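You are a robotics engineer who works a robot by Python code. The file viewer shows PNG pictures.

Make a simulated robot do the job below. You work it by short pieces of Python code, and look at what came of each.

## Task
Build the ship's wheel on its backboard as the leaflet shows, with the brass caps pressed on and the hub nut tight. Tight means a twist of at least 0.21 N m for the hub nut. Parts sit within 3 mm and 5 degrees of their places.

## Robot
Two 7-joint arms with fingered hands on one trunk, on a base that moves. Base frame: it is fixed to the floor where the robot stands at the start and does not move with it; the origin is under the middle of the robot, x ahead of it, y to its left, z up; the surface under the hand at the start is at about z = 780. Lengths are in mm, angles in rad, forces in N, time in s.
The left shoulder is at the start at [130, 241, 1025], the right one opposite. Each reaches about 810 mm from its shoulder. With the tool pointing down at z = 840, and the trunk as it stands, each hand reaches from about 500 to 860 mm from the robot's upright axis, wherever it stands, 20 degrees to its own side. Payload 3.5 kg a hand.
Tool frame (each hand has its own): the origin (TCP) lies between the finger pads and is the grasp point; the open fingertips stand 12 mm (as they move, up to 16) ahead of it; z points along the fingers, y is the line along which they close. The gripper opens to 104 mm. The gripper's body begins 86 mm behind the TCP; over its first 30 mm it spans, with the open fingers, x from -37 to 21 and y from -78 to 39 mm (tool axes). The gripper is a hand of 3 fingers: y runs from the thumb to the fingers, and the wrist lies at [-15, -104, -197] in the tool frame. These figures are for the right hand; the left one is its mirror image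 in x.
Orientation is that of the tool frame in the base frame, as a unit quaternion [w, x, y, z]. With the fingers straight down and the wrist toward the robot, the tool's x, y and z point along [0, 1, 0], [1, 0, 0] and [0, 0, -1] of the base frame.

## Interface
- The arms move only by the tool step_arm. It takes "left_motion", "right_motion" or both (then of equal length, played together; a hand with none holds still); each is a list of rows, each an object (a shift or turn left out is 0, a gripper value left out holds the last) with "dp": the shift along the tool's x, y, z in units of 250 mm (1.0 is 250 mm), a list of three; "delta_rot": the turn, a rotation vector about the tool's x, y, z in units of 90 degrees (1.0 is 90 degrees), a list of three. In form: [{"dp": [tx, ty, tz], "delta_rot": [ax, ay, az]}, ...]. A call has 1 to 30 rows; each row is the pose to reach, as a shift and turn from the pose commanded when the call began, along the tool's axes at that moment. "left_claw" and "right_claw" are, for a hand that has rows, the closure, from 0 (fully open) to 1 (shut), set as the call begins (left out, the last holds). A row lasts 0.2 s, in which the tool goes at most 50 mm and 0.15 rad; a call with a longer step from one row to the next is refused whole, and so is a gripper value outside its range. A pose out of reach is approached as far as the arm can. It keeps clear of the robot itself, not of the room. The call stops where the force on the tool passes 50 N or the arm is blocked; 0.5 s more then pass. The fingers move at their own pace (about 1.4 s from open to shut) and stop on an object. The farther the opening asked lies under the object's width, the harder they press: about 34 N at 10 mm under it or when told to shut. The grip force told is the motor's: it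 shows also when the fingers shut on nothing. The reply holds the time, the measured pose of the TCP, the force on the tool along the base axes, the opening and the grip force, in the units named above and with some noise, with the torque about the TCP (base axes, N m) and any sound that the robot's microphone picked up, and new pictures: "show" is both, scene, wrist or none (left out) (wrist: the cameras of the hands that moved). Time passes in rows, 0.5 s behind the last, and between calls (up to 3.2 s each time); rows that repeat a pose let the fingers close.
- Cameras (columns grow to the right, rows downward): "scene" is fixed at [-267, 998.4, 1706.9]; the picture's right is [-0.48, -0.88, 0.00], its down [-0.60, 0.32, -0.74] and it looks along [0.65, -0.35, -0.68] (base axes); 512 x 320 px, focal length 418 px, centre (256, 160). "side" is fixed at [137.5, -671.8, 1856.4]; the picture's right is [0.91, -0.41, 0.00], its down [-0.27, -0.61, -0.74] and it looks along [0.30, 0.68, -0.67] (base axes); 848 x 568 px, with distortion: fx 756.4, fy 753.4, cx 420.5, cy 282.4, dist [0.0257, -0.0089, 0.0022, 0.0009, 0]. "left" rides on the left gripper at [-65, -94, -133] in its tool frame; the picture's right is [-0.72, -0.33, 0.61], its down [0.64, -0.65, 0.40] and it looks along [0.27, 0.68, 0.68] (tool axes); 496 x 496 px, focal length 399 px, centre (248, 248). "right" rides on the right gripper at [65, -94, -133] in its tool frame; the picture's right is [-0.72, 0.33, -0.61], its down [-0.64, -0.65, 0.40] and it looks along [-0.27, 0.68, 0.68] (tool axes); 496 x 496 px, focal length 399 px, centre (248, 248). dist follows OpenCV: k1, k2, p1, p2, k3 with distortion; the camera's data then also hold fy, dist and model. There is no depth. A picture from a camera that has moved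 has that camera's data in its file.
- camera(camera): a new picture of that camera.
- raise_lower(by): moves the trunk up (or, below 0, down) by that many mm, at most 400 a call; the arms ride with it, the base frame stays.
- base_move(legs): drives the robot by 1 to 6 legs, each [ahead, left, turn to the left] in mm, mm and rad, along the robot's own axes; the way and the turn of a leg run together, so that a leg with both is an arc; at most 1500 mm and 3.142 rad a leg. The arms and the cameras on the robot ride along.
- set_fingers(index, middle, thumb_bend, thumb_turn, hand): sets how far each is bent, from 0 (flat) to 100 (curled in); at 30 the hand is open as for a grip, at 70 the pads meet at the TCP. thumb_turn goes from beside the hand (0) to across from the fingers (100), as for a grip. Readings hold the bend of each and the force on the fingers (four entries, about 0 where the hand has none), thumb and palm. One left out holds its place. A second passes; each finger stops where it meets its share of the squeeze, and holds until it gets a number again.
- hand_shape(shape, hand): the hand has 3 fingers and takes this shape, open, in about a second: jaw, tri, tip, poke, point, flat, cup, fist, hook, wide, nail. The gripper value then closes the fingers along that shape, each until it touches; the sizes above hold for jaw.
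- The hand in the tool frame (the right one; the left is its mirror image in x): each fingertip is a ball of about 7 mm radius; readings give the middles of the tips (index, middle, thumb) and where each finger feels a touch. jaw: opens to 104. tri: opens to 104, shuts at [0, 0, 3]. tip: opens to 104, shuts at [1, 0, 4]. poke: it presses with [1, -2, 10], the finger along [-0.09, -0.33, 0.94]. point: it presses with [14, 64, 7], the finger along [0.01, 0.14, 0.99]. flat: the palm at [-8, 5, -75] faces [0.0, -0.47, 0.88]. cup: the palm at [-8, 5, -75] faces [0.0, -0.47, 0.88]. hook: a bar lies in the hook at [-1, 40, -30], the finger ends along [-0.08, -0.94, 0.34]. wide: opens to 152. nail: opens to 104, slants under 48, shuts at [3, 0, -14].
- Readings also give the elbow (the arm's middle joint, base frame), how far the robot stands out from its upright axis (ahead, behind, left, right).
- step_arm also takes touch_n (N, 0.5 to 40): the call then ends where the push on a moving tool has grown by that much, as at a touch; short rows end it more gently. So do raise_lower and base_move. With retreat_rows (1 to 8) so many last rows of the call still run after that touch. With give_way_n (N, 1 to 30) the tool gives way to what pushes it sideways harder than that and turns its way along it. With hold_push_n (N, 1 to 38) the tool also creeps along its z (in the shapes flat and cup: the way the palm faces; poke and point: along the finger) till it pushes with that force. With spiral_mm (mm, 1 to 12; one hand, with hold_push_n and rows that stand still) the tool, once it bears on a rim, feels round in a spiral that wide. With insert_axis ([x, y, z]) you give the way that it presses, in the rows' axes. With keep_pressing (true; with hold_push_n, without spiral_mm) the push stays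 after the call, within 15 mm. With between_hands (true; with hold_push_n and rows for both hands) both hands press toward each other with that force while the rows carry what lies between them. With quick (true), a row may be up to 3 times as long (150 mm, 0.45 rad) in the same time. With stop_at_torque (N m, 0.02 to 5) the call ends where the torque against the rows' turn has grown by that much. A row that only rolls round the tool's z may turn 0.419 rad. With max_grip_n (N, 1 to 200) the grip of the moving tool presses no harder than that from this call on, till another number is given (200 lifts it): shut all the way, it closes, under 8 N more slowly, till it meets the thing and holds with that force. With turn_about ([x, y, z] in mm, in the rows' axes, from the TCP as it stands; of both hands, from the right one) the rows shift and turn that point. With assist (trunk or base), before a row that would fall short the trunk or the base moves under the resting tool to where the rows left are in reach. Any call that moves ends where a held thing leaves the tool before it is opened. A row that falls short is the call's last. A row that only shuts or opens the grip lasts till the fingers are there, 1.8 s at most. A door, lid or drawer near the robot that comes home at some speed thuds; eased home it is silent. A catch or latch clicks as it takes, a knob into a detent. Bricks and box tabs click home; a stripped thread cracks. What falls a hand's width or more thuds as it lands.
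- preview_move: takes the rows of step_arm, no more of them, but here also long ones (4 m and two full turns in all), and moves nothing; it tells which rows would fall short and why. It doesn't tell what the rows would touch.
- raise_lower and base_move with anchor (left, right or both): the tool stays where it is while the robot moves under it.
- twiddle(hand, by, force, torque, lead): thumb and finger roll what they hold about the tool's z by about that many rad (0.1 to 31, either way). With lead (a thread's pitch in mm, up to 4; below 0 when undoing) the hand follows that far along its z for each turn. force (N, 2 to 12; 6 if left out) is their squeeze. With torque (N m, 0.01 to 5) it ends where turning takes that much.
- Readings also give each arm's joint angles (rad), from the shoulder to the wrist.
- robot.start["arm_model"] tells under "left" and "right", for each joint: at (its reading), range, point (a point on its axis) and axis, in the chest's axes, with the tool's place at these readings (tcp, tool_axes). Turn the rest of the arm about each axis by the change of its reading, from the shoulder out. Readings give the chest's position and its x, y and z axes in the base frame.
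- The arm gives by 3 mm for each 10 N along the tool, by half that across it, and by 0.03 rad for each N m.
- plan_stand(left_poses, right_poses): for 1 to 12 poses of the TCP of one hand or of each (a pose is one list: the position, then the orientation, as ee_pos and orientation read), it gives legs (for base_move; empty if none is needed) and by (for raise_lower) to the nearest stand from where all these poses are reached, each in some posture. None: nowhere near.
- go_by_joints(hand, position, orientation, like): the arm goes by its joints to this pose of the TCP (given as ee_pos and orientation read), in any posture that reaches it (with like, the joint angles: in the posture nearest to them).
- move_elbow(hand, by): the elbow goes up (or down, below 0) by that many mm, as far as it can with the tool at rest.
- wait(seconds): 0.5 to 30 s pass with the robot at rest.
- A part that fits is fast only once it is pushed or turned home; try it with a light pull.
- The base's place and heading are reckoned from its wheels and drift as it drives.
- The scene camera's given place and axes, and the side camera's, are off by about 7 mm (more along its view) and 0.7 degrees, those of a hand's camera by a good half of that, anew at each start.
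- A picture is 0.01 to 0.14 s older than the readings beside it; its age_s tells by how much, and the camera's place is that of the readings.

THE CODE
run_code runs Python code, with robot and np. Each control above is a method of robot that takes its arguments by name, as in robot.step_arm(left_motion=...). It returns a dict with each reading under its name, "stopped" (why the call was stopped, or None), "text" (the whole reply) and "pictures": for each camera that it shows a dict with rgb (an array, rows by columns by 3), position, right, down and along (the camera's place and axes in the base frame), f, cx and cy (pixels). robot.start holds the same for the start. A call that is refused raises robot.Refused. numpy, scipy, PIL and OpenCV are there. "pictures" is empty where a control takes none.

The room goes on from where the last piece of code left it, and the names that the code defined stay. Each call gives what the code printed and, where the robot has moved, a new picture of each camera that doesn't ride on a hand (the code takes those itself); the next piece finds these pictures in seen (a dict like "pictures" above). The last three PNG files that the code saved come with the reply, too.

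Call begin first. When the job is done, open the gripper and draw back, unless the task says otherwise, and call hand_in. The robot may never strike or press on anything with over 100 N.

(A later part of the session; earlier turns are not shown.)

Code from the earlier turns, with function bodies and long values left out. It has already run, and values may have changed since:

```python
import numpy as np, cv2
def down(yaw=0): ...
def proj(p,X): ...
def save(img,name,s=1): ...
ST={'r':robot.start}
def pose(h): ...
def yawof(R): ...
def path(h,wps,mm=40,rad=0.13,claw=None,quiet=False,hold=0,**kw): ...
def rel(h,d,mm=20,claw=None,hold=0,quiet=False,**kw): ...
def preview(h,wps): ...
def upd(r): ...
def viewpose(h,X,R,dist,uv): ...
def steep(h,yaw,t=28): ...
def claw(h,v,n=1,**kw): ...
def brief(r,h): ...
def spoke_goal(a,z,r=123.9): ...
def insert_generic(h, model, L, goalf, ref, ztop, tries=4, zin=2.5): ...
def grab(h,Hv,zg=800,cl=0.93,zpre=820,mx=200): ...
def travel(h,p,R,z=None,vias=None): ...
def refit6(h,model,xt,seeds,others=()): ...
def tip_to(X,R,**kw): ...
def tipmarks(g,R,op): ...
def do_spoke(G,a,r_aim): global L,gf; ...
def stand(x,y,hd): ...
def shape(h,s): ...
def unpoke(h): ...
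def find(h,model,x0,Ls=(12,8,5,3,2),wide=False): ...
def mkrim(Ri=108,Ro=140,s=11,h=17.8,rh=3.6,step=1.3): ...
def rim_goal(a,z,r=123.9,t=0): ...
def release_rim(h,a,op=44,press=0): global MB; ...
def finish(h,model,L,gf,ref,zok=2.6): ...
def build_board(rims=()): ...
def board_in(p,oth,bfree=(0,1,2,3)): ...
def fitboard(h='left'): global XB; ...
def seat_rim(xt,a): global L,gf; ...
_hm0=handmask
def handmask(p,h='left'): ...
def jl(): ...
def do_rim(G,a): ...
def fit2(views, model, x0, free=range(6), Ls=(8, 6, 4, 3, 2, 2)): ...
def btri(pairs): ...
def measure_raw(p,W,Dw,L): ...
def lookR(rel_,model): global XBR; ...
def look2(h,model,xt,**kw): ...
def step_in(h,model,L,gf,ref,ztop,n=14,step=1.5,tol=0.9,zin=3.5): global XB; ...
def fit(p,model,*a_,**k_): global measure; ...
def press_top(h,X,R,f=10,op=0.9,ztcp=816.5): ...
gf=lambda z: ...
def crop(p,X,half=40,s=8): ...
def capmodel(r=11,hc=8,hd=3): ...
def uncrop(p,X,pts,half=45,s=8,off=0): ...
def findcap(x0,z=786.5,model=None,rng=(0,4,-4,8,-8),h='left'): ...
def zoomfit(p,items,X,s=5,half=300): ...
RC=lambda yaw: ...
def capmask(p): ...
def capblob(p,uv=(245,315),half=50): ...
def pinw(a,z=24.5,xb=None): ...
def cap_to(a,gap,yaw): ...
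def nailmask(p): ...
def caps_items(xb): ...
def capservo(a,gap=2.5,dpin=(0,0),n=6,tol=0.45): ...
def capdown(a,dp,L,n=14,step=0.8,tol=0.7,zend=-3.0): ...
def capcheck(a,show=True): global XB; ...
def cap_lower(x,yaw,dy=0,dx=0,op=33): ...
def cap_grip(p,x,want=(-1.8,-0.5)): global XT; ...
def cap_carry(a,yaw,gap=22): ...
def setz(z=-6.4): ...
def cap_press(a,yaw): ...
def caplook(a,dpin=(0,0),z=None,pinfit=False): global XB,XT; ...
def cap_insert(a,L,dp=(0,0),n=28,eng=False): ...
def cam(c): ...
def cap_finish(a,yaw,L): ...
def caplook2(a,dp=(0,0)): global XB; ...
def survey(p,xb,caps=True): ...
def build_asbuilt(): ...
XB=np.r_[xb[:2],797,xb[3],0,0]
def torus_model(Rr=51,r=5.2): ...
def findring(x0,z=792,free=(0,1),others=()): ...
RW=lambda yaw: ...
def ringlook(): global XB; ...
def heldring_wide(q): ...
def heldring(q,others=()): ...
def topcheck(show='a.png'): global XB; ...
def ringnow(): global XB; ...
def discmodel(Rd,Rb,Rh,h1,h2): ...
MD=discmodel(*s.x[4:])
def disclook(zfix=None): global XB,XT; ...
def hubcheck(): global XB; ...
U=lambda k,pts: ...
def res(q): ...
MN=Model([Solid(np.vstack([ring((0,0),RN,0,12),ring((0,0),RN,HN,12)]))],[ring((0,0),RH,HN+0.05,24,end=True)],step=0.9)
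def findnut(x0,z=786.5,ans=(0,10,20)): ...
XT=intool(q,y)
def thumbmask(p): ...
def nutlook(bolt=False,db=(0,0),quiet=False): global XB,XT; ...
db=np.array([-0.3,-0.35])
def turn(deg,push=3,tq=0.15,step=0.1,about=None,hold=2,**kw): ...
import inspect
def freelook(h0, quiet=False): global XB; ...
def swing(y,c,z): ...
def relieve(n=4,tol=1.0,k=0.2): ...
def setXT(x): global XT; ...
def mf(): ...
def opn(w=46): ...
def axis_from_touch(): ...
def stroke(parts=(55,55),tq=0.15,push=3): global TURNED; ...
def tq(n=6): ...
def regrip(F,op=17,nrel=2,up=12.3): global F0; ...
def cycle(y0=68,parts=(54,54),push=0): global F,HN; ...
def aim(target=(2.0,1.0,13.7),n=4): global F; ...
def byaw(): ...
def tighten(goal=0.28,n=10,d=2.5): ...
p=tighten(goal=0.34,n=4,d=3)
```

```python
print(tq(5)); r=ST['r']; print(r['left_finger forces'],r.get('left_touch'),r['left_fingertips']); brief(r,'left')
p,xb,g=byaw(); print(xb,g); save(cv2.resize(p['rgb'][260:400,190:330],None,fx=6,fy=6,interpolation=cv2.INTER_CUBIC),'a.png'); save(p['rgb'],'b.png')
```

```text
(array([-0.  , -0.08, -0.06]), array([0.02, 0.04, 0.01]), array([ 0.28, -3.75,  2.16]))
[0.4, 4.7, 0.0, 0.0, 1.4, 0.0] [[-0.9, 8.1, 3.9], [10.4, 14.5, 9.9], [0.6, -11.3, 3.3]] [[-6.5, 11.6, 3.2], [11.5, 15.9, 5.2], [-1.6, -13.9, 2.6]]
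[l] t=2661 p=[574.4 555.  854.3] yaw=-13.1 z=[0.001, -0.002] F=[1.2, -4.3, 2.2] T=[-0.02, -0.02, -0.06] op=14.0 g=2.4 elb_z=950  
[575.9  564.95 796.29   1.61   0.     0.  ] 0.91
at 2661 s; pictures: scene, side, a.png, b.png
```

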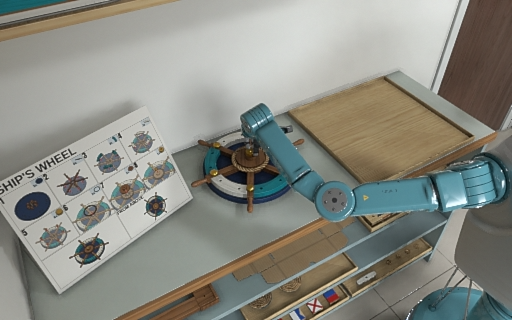

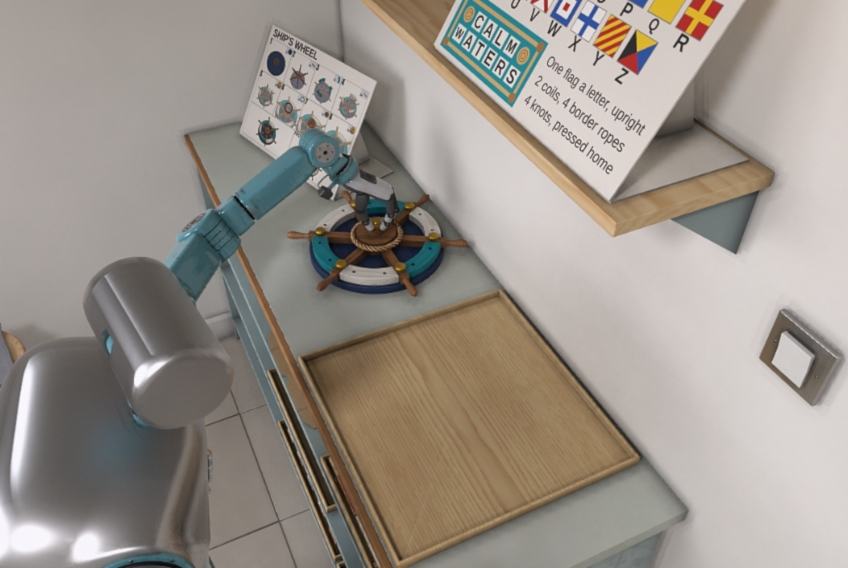

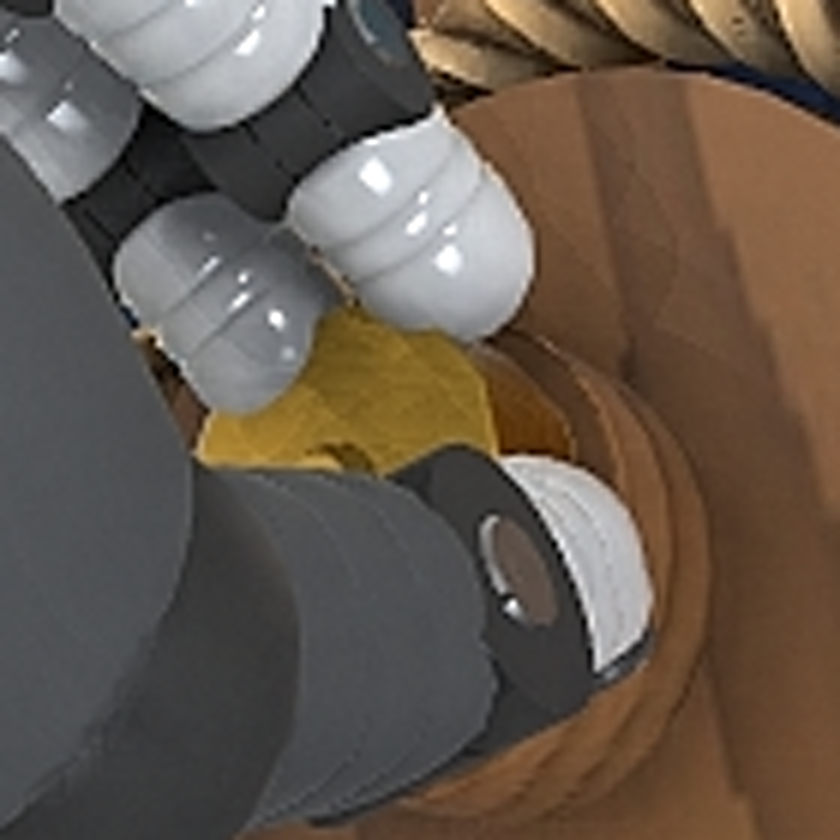

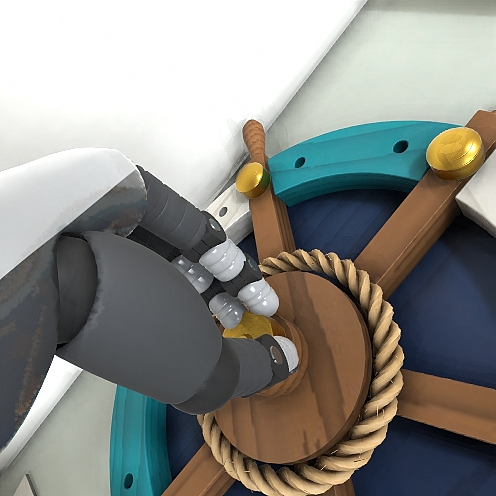

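```python
print(opn()); print(mf()); XB[:2]=xb[:2]
F=freelook(43.1)
swing(40,F['x'][:2],857); aim((1.2,1.0,13.4))
def nutyaw(n=3):
    out=[]
    for k in range(n):
        upd(robot.wait(seconds=0.5)); p,xb,g=byaw()
        c=[fit(p,MN,np.r_[xb[:2]+db,xb[2]+43.1,a,0,0],free=(0,1,3),Ls=(4,3,2,2)) for a in range(0,30,5)]
        c.sort(key=lambda t:(-t[1]['good']+t[1]['rms']*0.5)); out.append([c[0][0][3]%30,c[1][0][3]%30,xb[3],c[0][1]['good'],c[0][1]['rms']])
    print(np.array(out).round(2)); return p
p=nutyaw(); PB=p; save(cv2.resize(p['rgb'][260:400,190:330],None,fx=6,fy=6,interpolation=cv2.INTER_CUBIC),'a.png')
```

```text
[0.0, 0.0, 0.0, 0.1, 0.0, 0.1]
[ 0.01  0.06 -0.17]
  board [575.9 564.9 796.3   1.6] 0.91 nut h 43.4 off [-0.3 -0.4] yaw 14.6 0.91
 aim [-1.8  1.6 18.1] 0.82
 aim [ 1.4 -0.1 12. ] 0.77
 aim [ 2.3  1.2 11.6] 0.85
 aim [-0.4  2.2 13.3] 0.76
[[13.37 15.16  1.63  0.79  0.52]
 [12.15 15.62  1.64  0.83  0.53]
 [15.65 13.13  1.63  0.8   0.51]]
at 2673 s; pictures: scene, side, a.png
```

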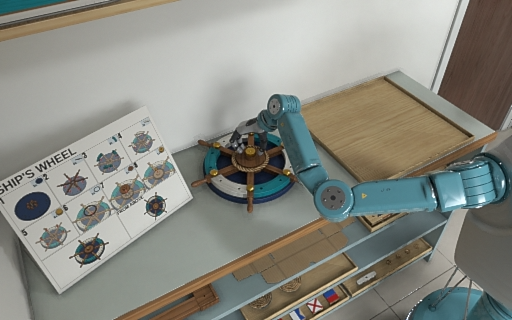

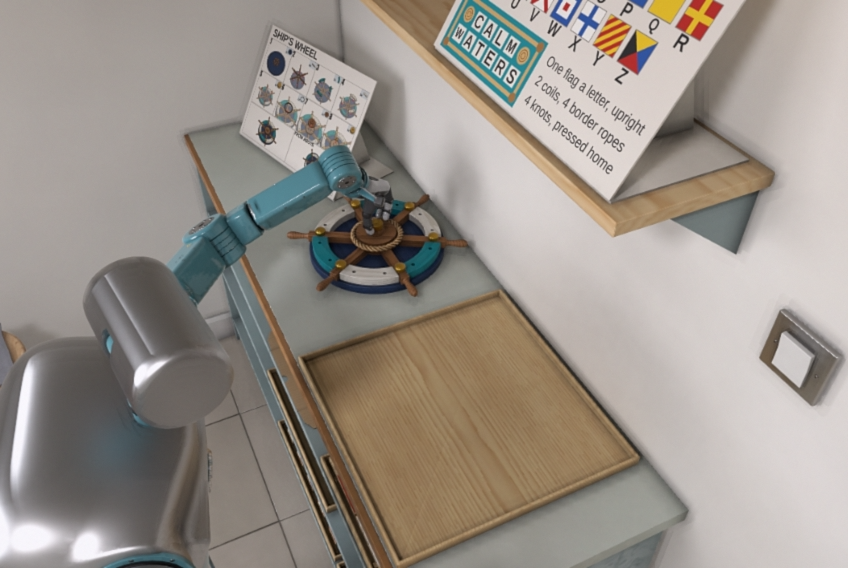

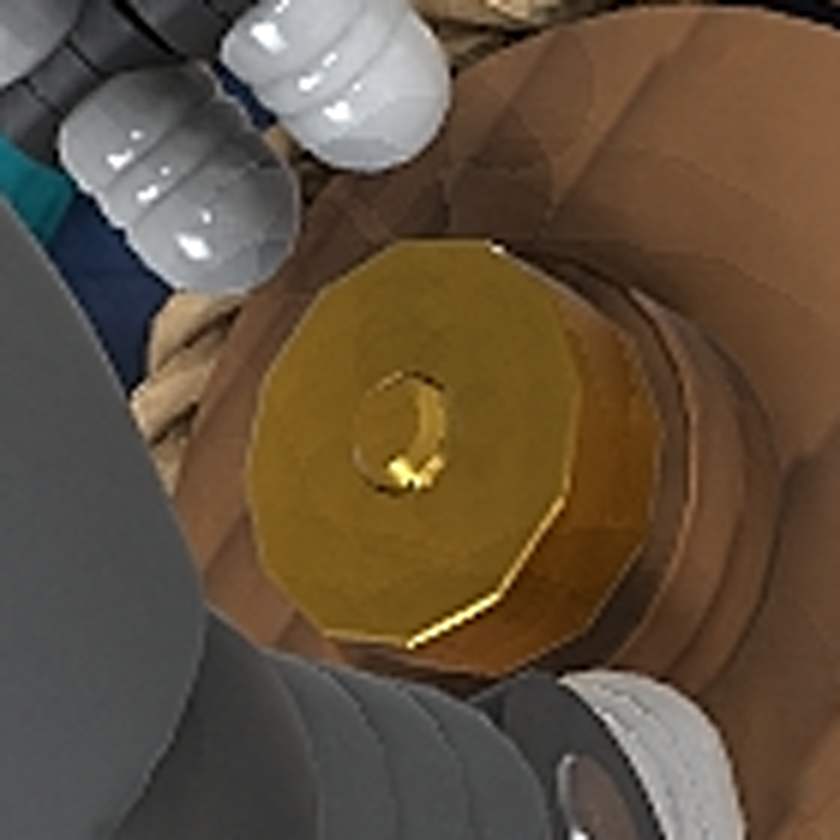

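```python
def showXT():
    global F
    F=freelook(43.2,quiet=True); x=F['x'].copy(); x[:2]=F['xb'][:2]+db*0.7; x[2]=F['xb'][2]+43.2; F['x']=x; setXT(x); print('XT',XT[:3,3].round(1))
showXT()
F0=mf()
claw('left',1-32/104,n=3); claw('left',1-23/104,n=3); claw('left',1-17/104,n=3); print(mf()-F0, ST['r']['left_finger forces'],ST['r'].get('left_touch'))
claw('left',1-12/104,n=3); print(mf()-F0, ST['r']['left_finger forces'],ST['r'].get('left_touch'))
print(tq(5)); brief(ST['r'],'left')
p=cam('left'); save(cv2.resize(p['rgb'][260:400,190:330],None,fx=6,fy=6,interpolation=cv2.INTER_CUBIC),'a.png')
```

```text
XT [ 0.6  1.1 14. ]
[ 0.69 -1.24  0.38] [9.9, 5.1, 0.0, 0.0, 13.5, 0.0] [[-5.1, 12.9, 3.9], [9.5, 13.2, 3.1], [0.9, -14.4, 2.8]]
[ 4.1  -6.64  0.42] [10.5, 16.6, 0.0, 0.0, 16.2, 0.2] [[-3.8, 11.6, 8.5], [9.4, 16.1, 10.7], [-0.3, -11.5, 2.4]]
(array([ 0.03, -0.06,  0.  ]), array([0.03, 0.03, 0.01]), array([ 3.4 , -5.69,  1.46]))
[l] t=2683 p=[577.6 559.7 855.2] yaw=40.2 z=[0.001, -0.003] F=[2.9, -5.3, 1.4] T=[0.05, -0.07, -0.02] op=15.9 g=13.5 elb_z=941
at 2683 s; pictures: scene, side, a.png
```

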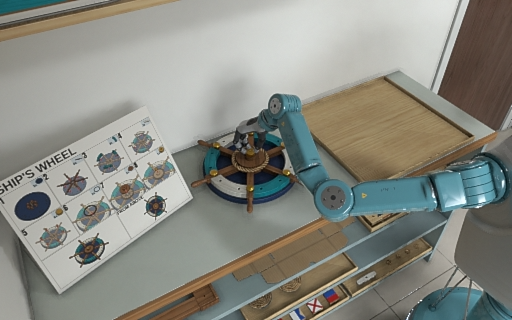

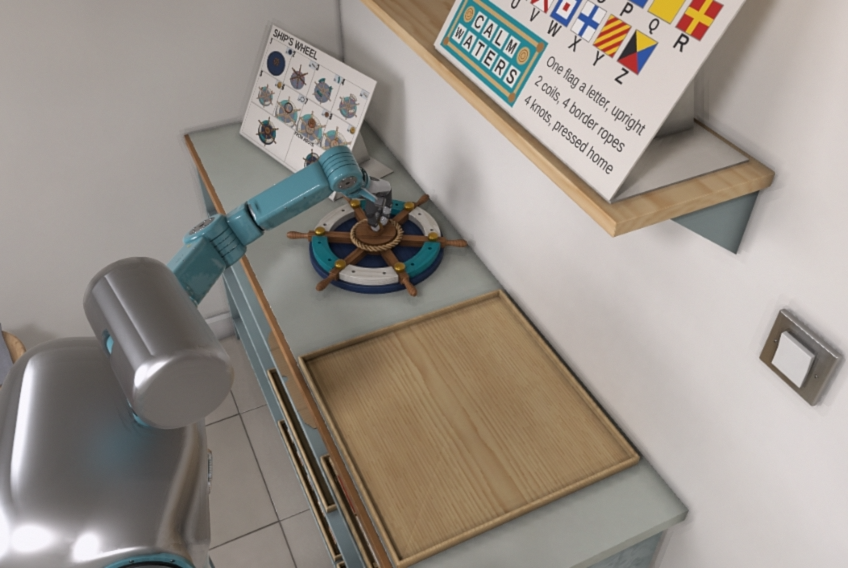

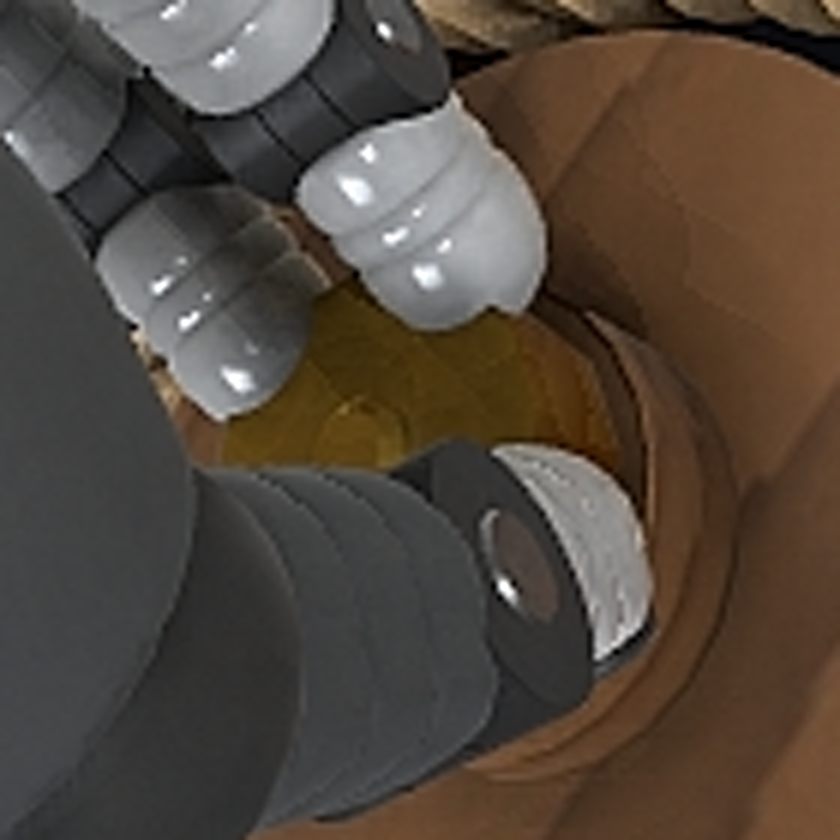

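```python
print(opn()); print(mf())
showXT()
e=XT[:3,3]-np.array([2.0,1.0,13.2]); print(e)
if np.abs(e).max()>0.7: rel('left',(pose('left')[1]@e*0.6).tolist(),hold=2,quiet=True); showXT()
F0=mf()
claw('left',1-32/104,n=3); claw('left',1-23/104,n=3); claw('left',1-17/104,n=3); print(mf()-F0, ST['r']['left_finger forces'],ST['r'].get('left_touch'))
claw('left',1-14/104,n=3); print(mf()-F0, ST['r']['left_finger forces'],ST['r'].get('left_touch'))
print(tq(5)); brief(ST['r'],'left')
p=cam('left'); save(cv2.resize(p['rgb'][260:400,190:330],None,fx=6,fy=6,interpolation=cv2.INTER_CUBIC),'a.png')
```

```text
[0.1, 0.0, 0.1, 0.0, 0.0, 0.0]
[-0.14  0.37  0.54]
XT [ 5.7  3.  15.4]
[3.72 1.99 2.19]
XT [ 2.4  0.5 13. ]
[-1.09 -2.64 -0.12] [7.3, 4.1, 0.1, 0.0, 13.8, 0.0] [[-4.7, 12.3, 4.3], [9.4, 12.8, 4.3], [1.3, -15.0, 3.2]]
[-0.6  -3.06 -0.19] [10.2, 7.2, 0.1, 0.0, 19.7, 0.1] [[-5.2, 11.9, 3.4], [10.0, 12.7, 4.0], [0.5, -14.8, 3.6]]
(array([ 0.01, -0.  ,  0.17]), array([0.03, 0.03, 0.01]), array([-0.77, -3.29, -0.09]))
[l] t=2697 p=[577.7 562.5 854.1] yaw=40.6 z=[0.001, -0.003] F=[0.0, -2.9, -0.8] T=[-0.03, -0.03, 0.18] op=19.5 g=19.8 elb_z=944
at 2697 s; pictures: scene, side, a.png
```

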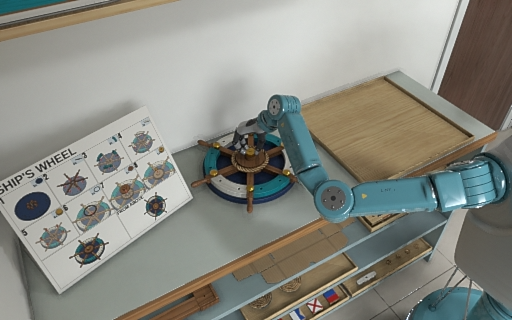

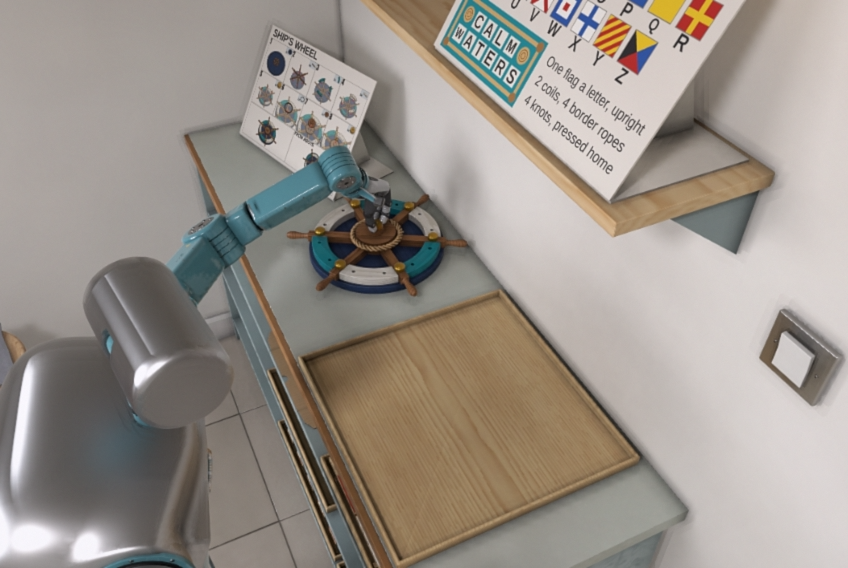

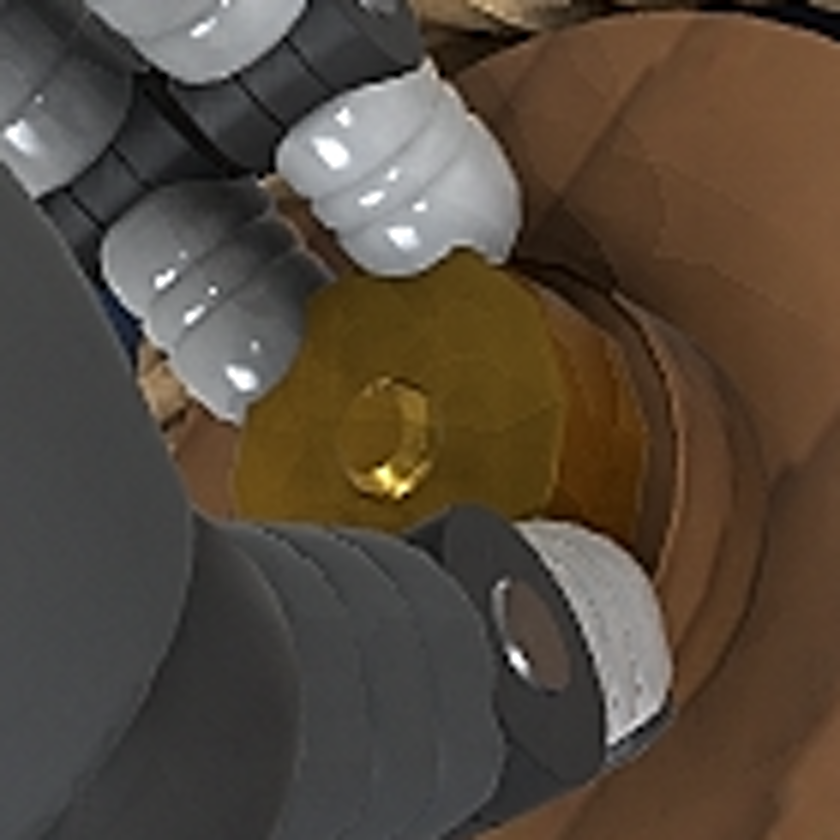

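```python
def tighten(goal=0.28,n=10,d=2.5):
    for k in range(n):
        a=np.array([2.3,0.3,8.0]); R=pose('left')[1]; ax=R.T@np.array([0,0,-1.])
        r=upd(robot.step_arm(left_motion=[{'dp':[0,0,0],'delta_rot':(ax*d/90*min(j+1,2)/2).tolist()} for j in range(3)],turn_about=a.tolist()))
        snd=[l for l in r['text'].split('\n') if any(w in l.lower() for w in('sound','heard','click','thud','crack'))]
        T,s,Fo=tq(4); r=ST['r']; p,xb,g=byaw(); tz=[t[2] if t else None for t in r.get('left_touch',[])]
        print('yaw %.1f'%yawof(pose('left')[1]),'T',T,'F',Fo,'ff',r['left_finger forces'][:2],r['left_finger forces'][4],'tz',tz,'board',xb[[0,1,3]].round(1),g,snd or '')
        if T[2]>=goal or snd or abs(xb[3]-1.7)>2.5 or any(t is None or t>7 for t in tz): break
    return p
p=tighten(goal=0.29,n=6,d=1.5); save(cv2.resize(p['rgb'][260:400,190:330],None,fx=6,fy=6,interpolation=cv2.INTER_CUBIC),'a.png')
```

```text
yaw 39.2 T [ 0.   -0.03  0.18] F [ 1.57 -2.36  0.09] ff [12.8, 9.8] 20.7 tz [4.0, 4.0, 3.1] board [576.  565.5   1.5] 0.89 
yaw 37.7 T [ 0.01 -0.01  0.19] F [ 1.81 -1.74  0.18] ff [13.3, 9.2] 19.3 tz [4.4, 3.9, 3.1] board [575.6 564.6   1.6] 0.89 
yaw 36.3 T [-0.01 -0.02  0.08] F [-0.34  0.6  -0.06] ff [13.2, 6.3] 18.1 tz [3.8, 4.4, 2.5] board [577.1 566.5   1.6] 0.88 
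yaw 34.3 T [ 0.04 -0.04 -0.01] F [0.34 3.14 1.35] ff [16.1, 7.7] 20.4 tz [4.6, 4.6, 3.0] board [575.4 565.1   1.5] 0.9 
yaw 32.8 T [ 0.01 -0.02 -0.04] F [-1.98  2.13  0.47] ff [15.4, 6.8] 21.0 tz [3.3, 4.6, 3.0] board [575.5 564.4   1.5] 0.89 
yaw 31.4 T [0.01 0.   0.01] F [-1.93  1.56  0.17] ff [13.8, 6.5] 19.4 tz [4.9, 3.0, 3.4] board [576.1 565.5   1.5] 0.91
at 2714 s; pictures: scene, side, a.png
```

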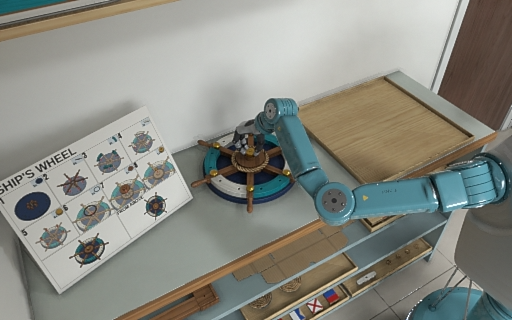

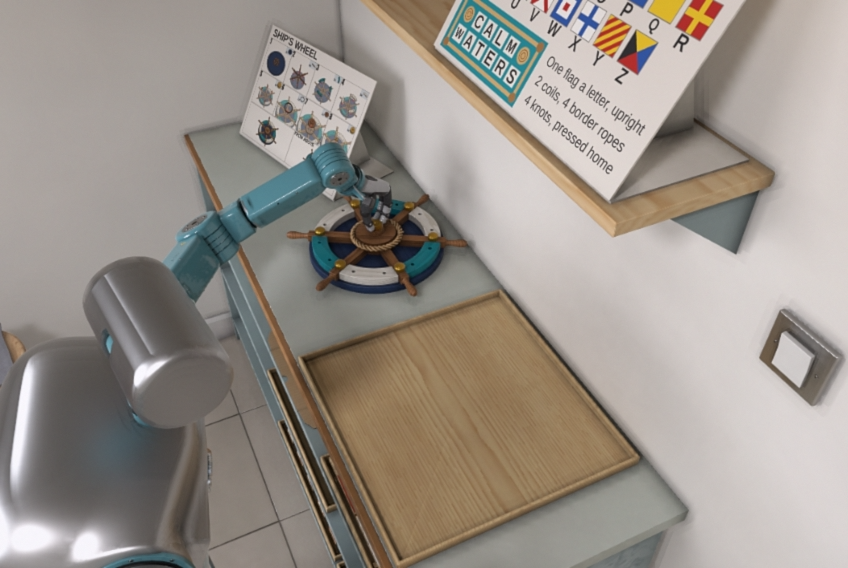

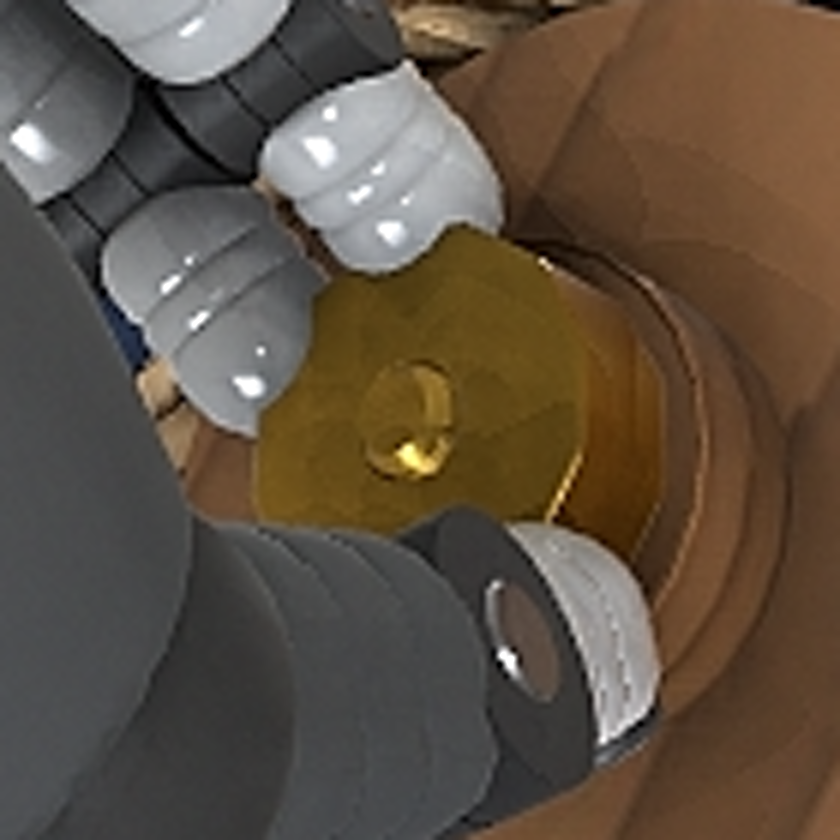

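```python
p=tighten(goal=0.29,n=9,d=3); save(cv2.resize(p['rgb'][260:400,190:330],None,fx=6,fy=6,interpolation=cv2.INTER_CUBIC),'a.png')
```

```text
yaw 28.5 T [ 0.   -0.02  0.1 ] F [-0.89  1.43  0.24] ff [13.6, 4.8] 17.0 tz [4.3, 2.7, 2.7] board [576.3 565.4   1.8] 0.92 
yaw 25.6 T [0.01 0.02 0.2 ] F [-2.34  1.65  0.03] ff [12.5, 7.2] 17.3 tz [4.5, 3.4, 2.6] board [576.2 564.4   1.7] 0.89 
yaw 23.0 T [0.01 0.02 0.28] F [-2.78  1.39 -0.12] ff [13.0, 6.6] 17.7 tz [3.1, 5.1, 3.8] board [575.2 564.    1.6] 0.92 
yaw 19.9 T [ 0.03 -0.    0.23] F [-1.92  1.68 -0.04] ff [12.3, 11.2] 18.5 tz [3.0, 4.8, 4.1] board [575.2 564.8   1.7] 0.91 
yaw 17.1 T [ 0.03 -0.02  0.27] F [-1.76  3.95  1.45] ff [12.4, 13.4] 18.8 tz [3.4, 3.8, 3.3] board [576.  565.6   1.7] 0.91 
yaw 13.3 T [ 0.   -0.03  0.08] F [ 1.21 -1.61  2.26] ff [14.2, 7.7] 18.2 tz [3.9, 4.9, 3.3] board [575.5 563.5   1.7] 0.91 
yaw 10.4 T [ 0.01 -0.02  0.04] F [ 3.16 -2.84  0.76] ff [13.7, 9.1] 19.8 tz [2.8, 4.1, 2.8] board [576.6 565.4   1.5] 0.91 
yaw 7.4 T [-0.   -0.01  0.13] F [ 0.84 -1.04 -0.11] ff [11.7, 7.9] 19.9 tz [2.8, 4.1, 2.4] board [576.2 564.6   1.8] 0.94 
yaw 4.8 T [-0.01 -0.01  0.21] F [ 1.29 -1.76 -0.05] ff [11.3, 9.2] 20.8 tz [3.5, 4.3, 2.8] board [576.  564.    1.7] 0.89
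at 2740 s; pictures: scene, side, a.png
```

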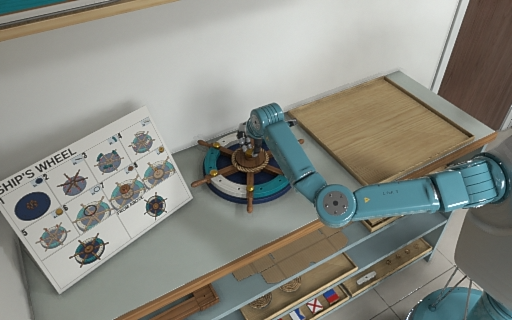

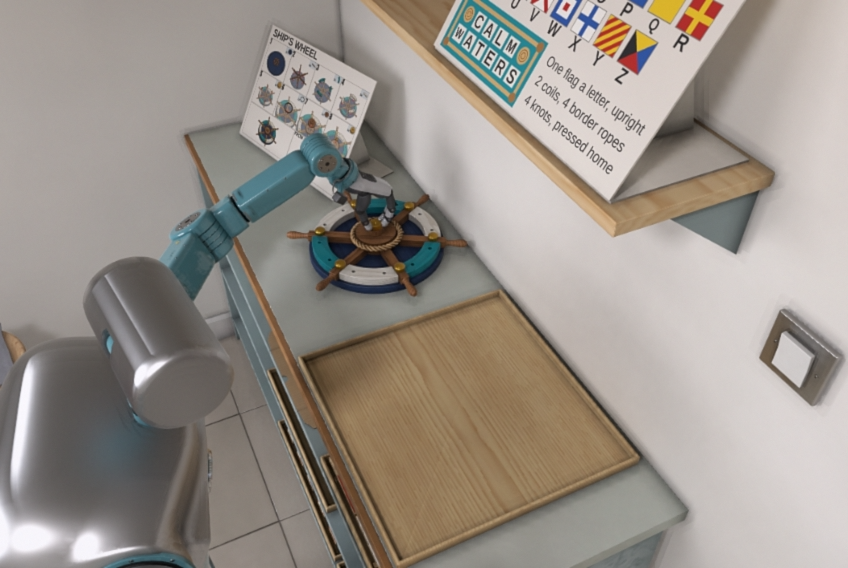

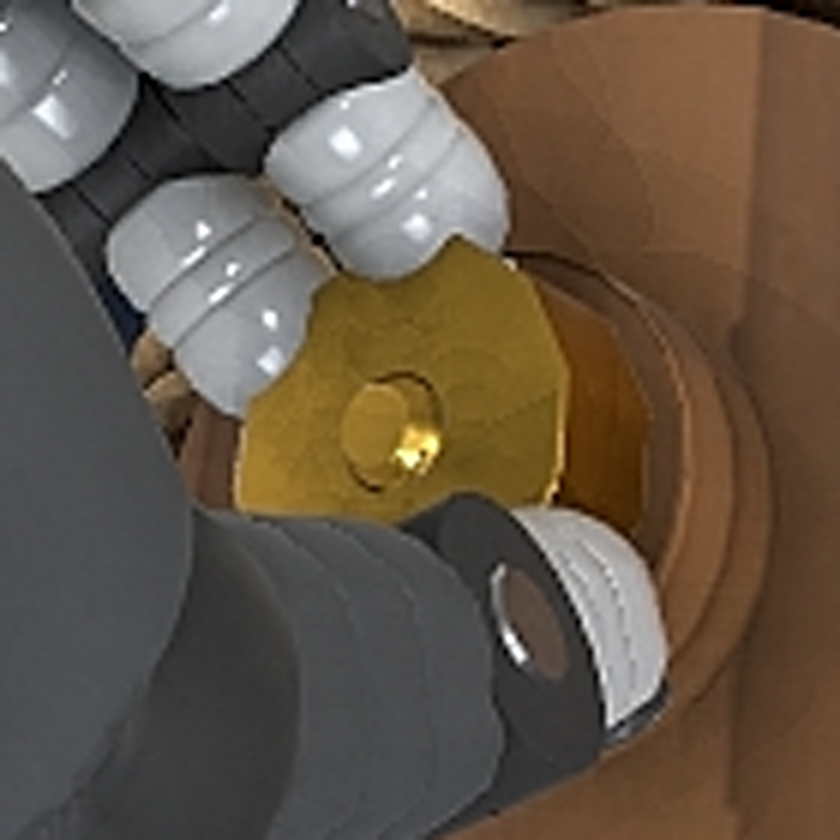

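```python
print(opn()); print(mf())
F=freelook(43.1); swing(40,F['x'][:2],856); showXT()
p=nutyaw(4); PA=p
def topview(p,xb=None):
    # rectify the nut's top plane
    p['hand']='left'
    c=[fit(p,MN,np.r_[XB[:2]+db,XB[2]+43.1,a,0,0],free=(0,1,3),Ls=(4,3,2,2)) for a in range(0,30,5)]; x=max(c,key=lambda t:t[1]['good'])[0]
    s=np.linspace(-20,20,480); U,V=np.meshgrid(s,s); P=np.c_[x[0]+U.ravel(),x[1]-V.ravel(),np.full(U.size,x[2]+10.3)]
    uv=proj(p,P).astype(np.float32); return cv2.remap(p['rgb'],uv[:,0].reshape(480,480),uv[:,1].reshape(480,480),cv2.INTER_CUBIC)
save(np.hstack([topview(PB),topview(PA)]),'a.png')
```

```text
[0.1, 0.1, 0.0, 0.0, 0.0, 0.0]
[-0.35 -0.02 -0.12]
  board [576.3 565.8 797.8   1.7] 0.9 nut h 43.5 off [-0.5 -0.2] yaw 13.3 0.93
XT [ 3.4 -2.3 15.3]
[[13.65 15.74  1.44  0.83  0.52]
 [13.81 17.76  1.43  0.84  0.51]
 [13.69 15.25  1.42  0.84  0.52]
 [15.76 14.76  1.42  0.81  0.46]]
at 2747 s; pictures: scene, side, a.png
```

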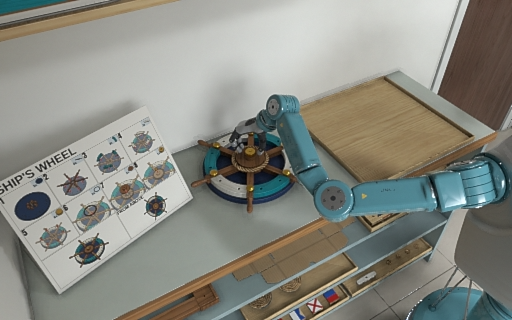

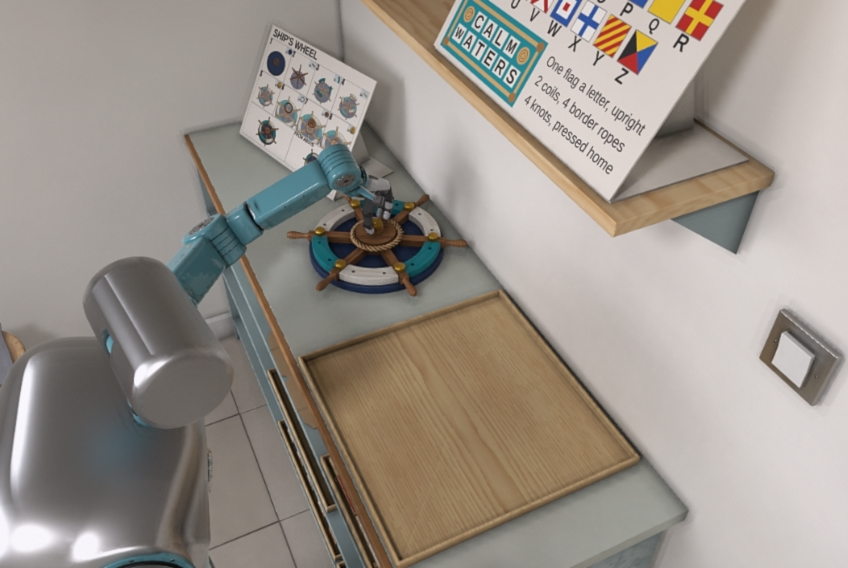

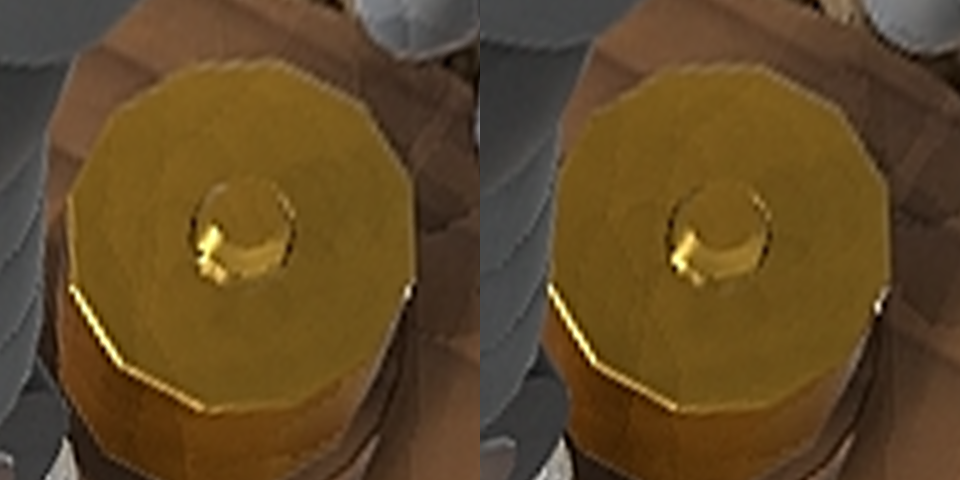

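```python
rel('left',[0,0,50],hold=1)
claw('left',0,n=6)
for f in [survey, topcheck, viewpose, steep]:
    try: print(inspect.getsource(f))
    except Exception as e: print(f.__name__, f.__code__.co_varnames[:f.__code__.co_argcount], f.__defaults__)
p,y,z=hubcheck(); save(p['rgb'],'a.png')
```

```text
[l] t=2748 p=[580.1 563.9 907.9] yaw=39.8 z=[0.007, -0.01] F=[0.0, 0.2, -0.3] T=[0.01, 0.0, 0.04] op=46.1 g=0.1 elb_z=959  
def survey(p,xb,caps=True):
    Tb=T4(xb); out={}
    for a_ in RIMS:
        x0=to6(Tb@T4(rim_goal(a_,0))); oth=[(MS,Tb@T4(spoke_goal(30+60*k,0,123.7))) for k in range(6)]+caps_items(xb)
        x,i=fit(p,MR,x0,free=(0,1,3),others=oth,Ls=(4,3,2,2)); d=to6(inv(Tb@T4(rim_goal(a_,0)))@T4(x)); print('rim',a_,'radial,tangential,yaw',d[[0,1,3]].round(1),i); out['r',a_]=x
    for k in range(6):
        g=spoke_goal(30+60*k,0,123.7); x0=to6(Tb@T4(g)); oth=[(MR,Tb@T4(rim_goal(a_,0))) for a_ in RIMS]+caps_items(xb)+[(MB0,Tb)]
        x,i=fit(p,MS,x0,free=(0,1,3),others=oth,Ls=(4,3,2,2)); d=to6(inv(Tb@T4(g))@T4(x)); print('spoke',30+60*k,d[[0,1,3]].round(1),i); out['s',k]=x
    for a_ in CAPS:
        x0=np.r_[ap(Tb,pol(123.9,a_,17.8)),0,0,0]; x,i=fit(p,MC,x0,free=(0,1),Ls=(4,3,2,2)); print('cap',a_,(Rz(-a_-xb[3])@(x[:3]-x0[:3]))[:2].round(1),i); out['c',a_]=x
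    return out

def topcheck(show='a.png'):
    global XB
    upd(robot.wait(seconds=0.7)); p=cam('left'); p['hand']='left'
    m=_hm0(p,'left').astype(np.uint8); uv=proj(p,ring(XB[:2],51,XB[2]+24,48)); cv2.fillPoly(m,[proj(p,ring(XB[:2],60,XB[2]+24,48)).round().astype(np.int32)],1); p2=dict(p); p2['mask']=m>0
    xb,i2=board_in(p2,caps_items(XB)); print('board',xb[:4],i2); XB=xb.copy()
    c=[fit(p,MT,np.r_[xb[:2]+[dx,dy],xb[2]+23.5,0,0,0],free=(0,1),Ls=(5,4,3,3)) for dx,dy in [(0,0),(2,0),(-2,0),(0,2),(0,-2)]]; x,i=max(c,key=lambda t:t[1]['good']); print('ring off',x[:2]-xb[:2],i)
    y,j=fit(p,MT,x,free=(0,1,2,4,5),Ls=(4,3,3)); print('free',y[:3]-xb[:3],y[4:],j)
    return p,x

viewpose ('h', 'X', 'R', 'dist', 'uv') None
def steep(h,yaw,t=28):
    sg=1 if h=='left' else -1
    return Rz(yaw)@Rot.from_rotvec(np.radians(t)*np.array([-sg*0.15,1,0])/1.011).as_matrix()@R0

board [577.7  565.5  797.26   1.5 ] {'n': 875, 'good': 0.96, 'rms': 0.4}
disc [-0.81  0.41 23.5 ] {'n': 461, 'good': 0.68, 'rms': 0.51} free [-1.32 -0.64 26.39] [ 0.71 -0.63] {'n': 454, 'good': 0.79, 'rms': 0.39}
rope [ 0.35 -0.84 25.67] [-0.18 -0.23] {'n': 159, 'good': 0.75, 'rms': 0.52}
at 2755 s; pictures: scene, side, a.png
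```

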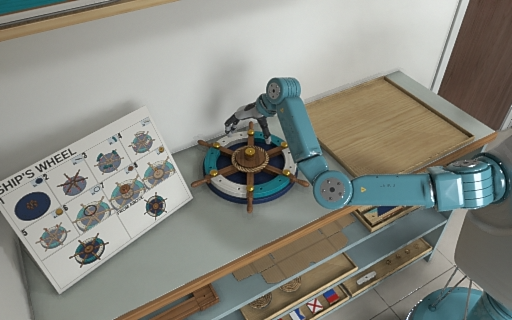

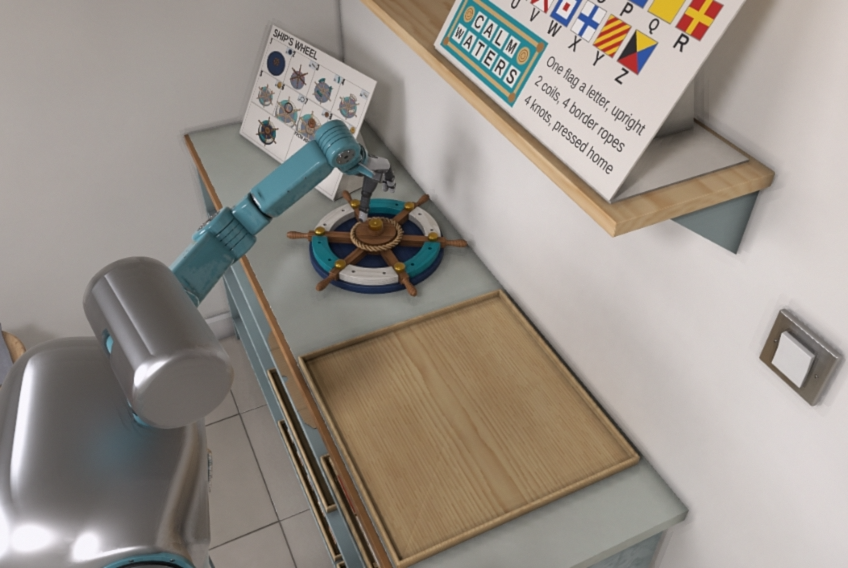

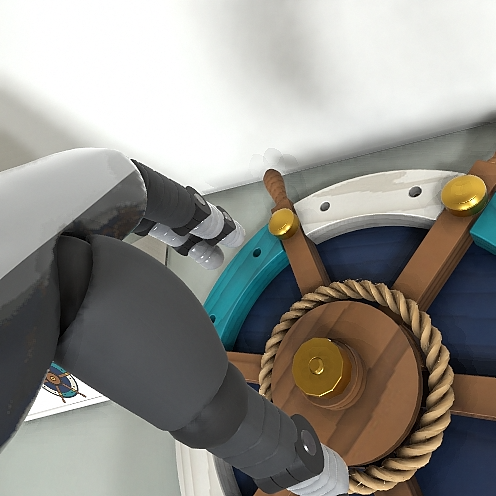

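```python
R=steep('left',45,28); q=viewpose('left',np.r_[XB[:2],815],R,400,(330,190)); print(q)
print(preview('left',[(q,R)])['text'] if not isinstance(q,tuple) else q)
```

```text
[ 466.86  549.4  1033.72]
every row is in reach
left fingertips at the last pose, as now bent (base frame): [[506.0, 579.0, 1003.0], [494.0, 591.0, 1001.0], [428.0, 511.0, 1059.0]]
at 2757 s; pictures: scene, side
```

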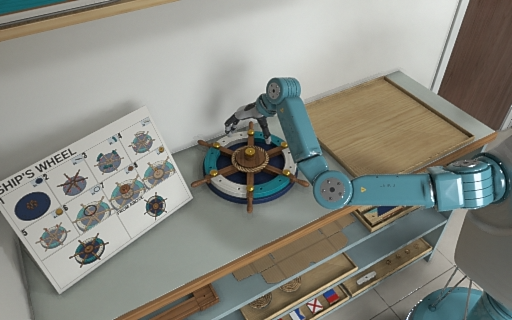

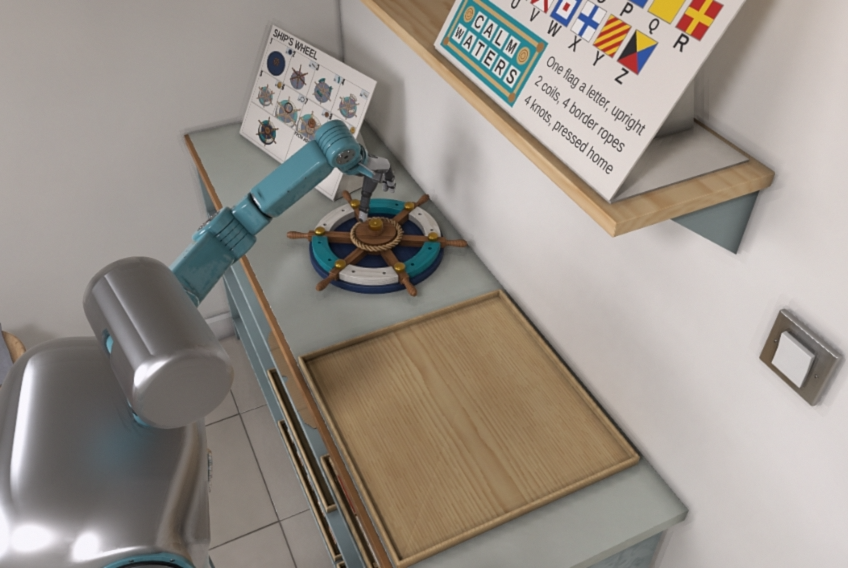

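```python
path('left',[(np.array([520,552,950.]),down(42)),(q,R)],mm=25,hold=2)
p,x=topcheck(); out=survey(p,XB); save(cv2.resize(p['rgb'],None,fx=2,fy=2,interpolation=cv2.INTER_CUBIC),'a.png')
y,j=fit(p,MD,np.r_[XB[:2],XB[2]+24,0,0,0],free=(0,1),Ls=(4,3,2)); print('disc',y[:2]-XB[:2],j)
```

```text
[l] t=2761 p=[ 466.6  545.6 1032.7] yaw=44.2 z=[-0.283, -0.377] F=[0.5, 0.8, 1.2] T=[0.0, 0.0, 0.01] op=96.3 g=0.1 elb_z=1097  
board [574.15 565.51 800.02   1.57] {'n': 2502, 'good': 0.93, 'rms': 0.41}
ring off [1.26 0.52] {'n': 290, 'good': 0.69, 'rms': 0.52}
free [ 0.54 -0.5  27.69] [2.48 0.31] {'n': 290, 'good': 0.8, 'rms': 0.48}
rim 60 radial,tangential,yaw [ 0.3  0.1 -0.4] {'n': 281, 'good': 0.99, 'rms': 0.29}
rim -60 radial,tangential,yaw [ 0.5 -0.8  0. ] {'n': 271, 'good': 0.96, 'rms': 0.41}
rim 180 radial,tangential,yaw [-0.2  0.1  0.1] {'n': 288, 'good': 0.85, 'rms': 0.41}
Traceback (most recent call last):
  File "code161", line 9, in survey
    x,i=fit(p,MR,x0,free=(0,1,3),others=oth,Ls=(4,3,2,2)); d=to6(inv(Tb@T4(rim_goal(a_,0)))@T4(x)); print('rim',a_,'radial,tangential,yaw',d[[0,1,3]].round(1),i); out['r',a_]=x
        ~~~^^^^^^^^^^^^^^^^^^^^^^^^^^^^^^^^^^^^^^^^^^^^^^
  File "code95", line 6, in fit
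    try: return _fit0(p,model,*a_,**k_)
                ~~~~~^^^^^^^^^^^^^^^^^^
  File "code93", line 7, in measure_raw
    pr_=sum(sample(p['f32'],uv[:,None]+s_[None,:,None]*n[:,None]+k*t[:,None]) for k in(-0.8,0,0.8))/3
        ~~~^^^^^^^^^^^^^^^^^^^^^^^^^^^^^^^^^^^^^^^^^^^^^^^^^^^^^^^^^^^^^^^^^^^^^^^^^^^^^^^^^^^^^^^^
  File "code93", line 7, in <genexpr>
    pr_=sum(sample(p['f32'],uv[:,None]+s_[None,:,None]*n[:,None]+k*t[:,None]) for k in(-0.8,0,0.8))/3
            ~~~~~~^^^^^^^^^^^^^^^^^^^^^^^^^^^^^^^^^^^^^^^^^^^^^^^^^^^^^^^^^^^
ValueError: need at least one array to concatenate
at 2762 s; pictures: scene, side
```

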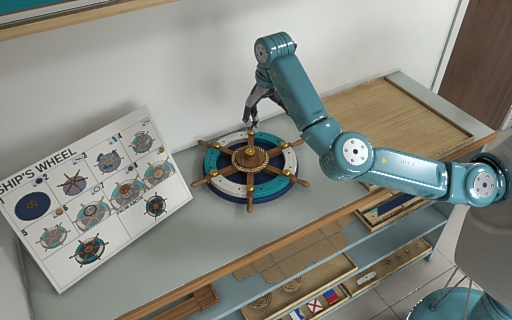

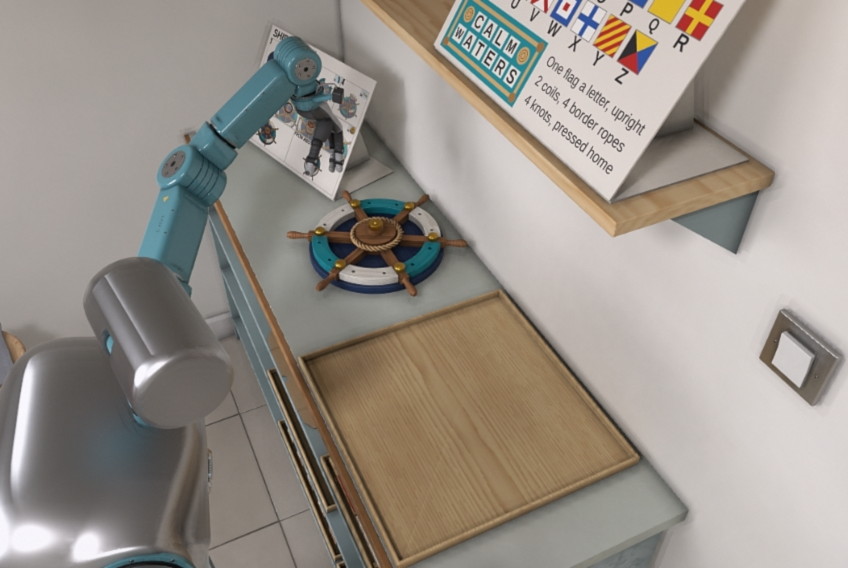

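```python
img=cv2.resize(p['rgb'],None,fx=2,fy=2,interpolation=cv2.INTER_CUBIC); save(img,'a.png')
print(p.keys()); m=_hm0(p,'left'); im2=p['rgb'].copy(); im2[m>0]//=3; save(im2,'b.png')
```

```text
dict_keys(['position', 'right', 'down', 'along', 'f', 'cx', 'cy', 'age_s', 'rgb', 'Rt', 'tcp', 'Rt_read', 'raw', 'hand', 'mask', 'f32'])
at 2762 s; pictures: a.png, b.png
```

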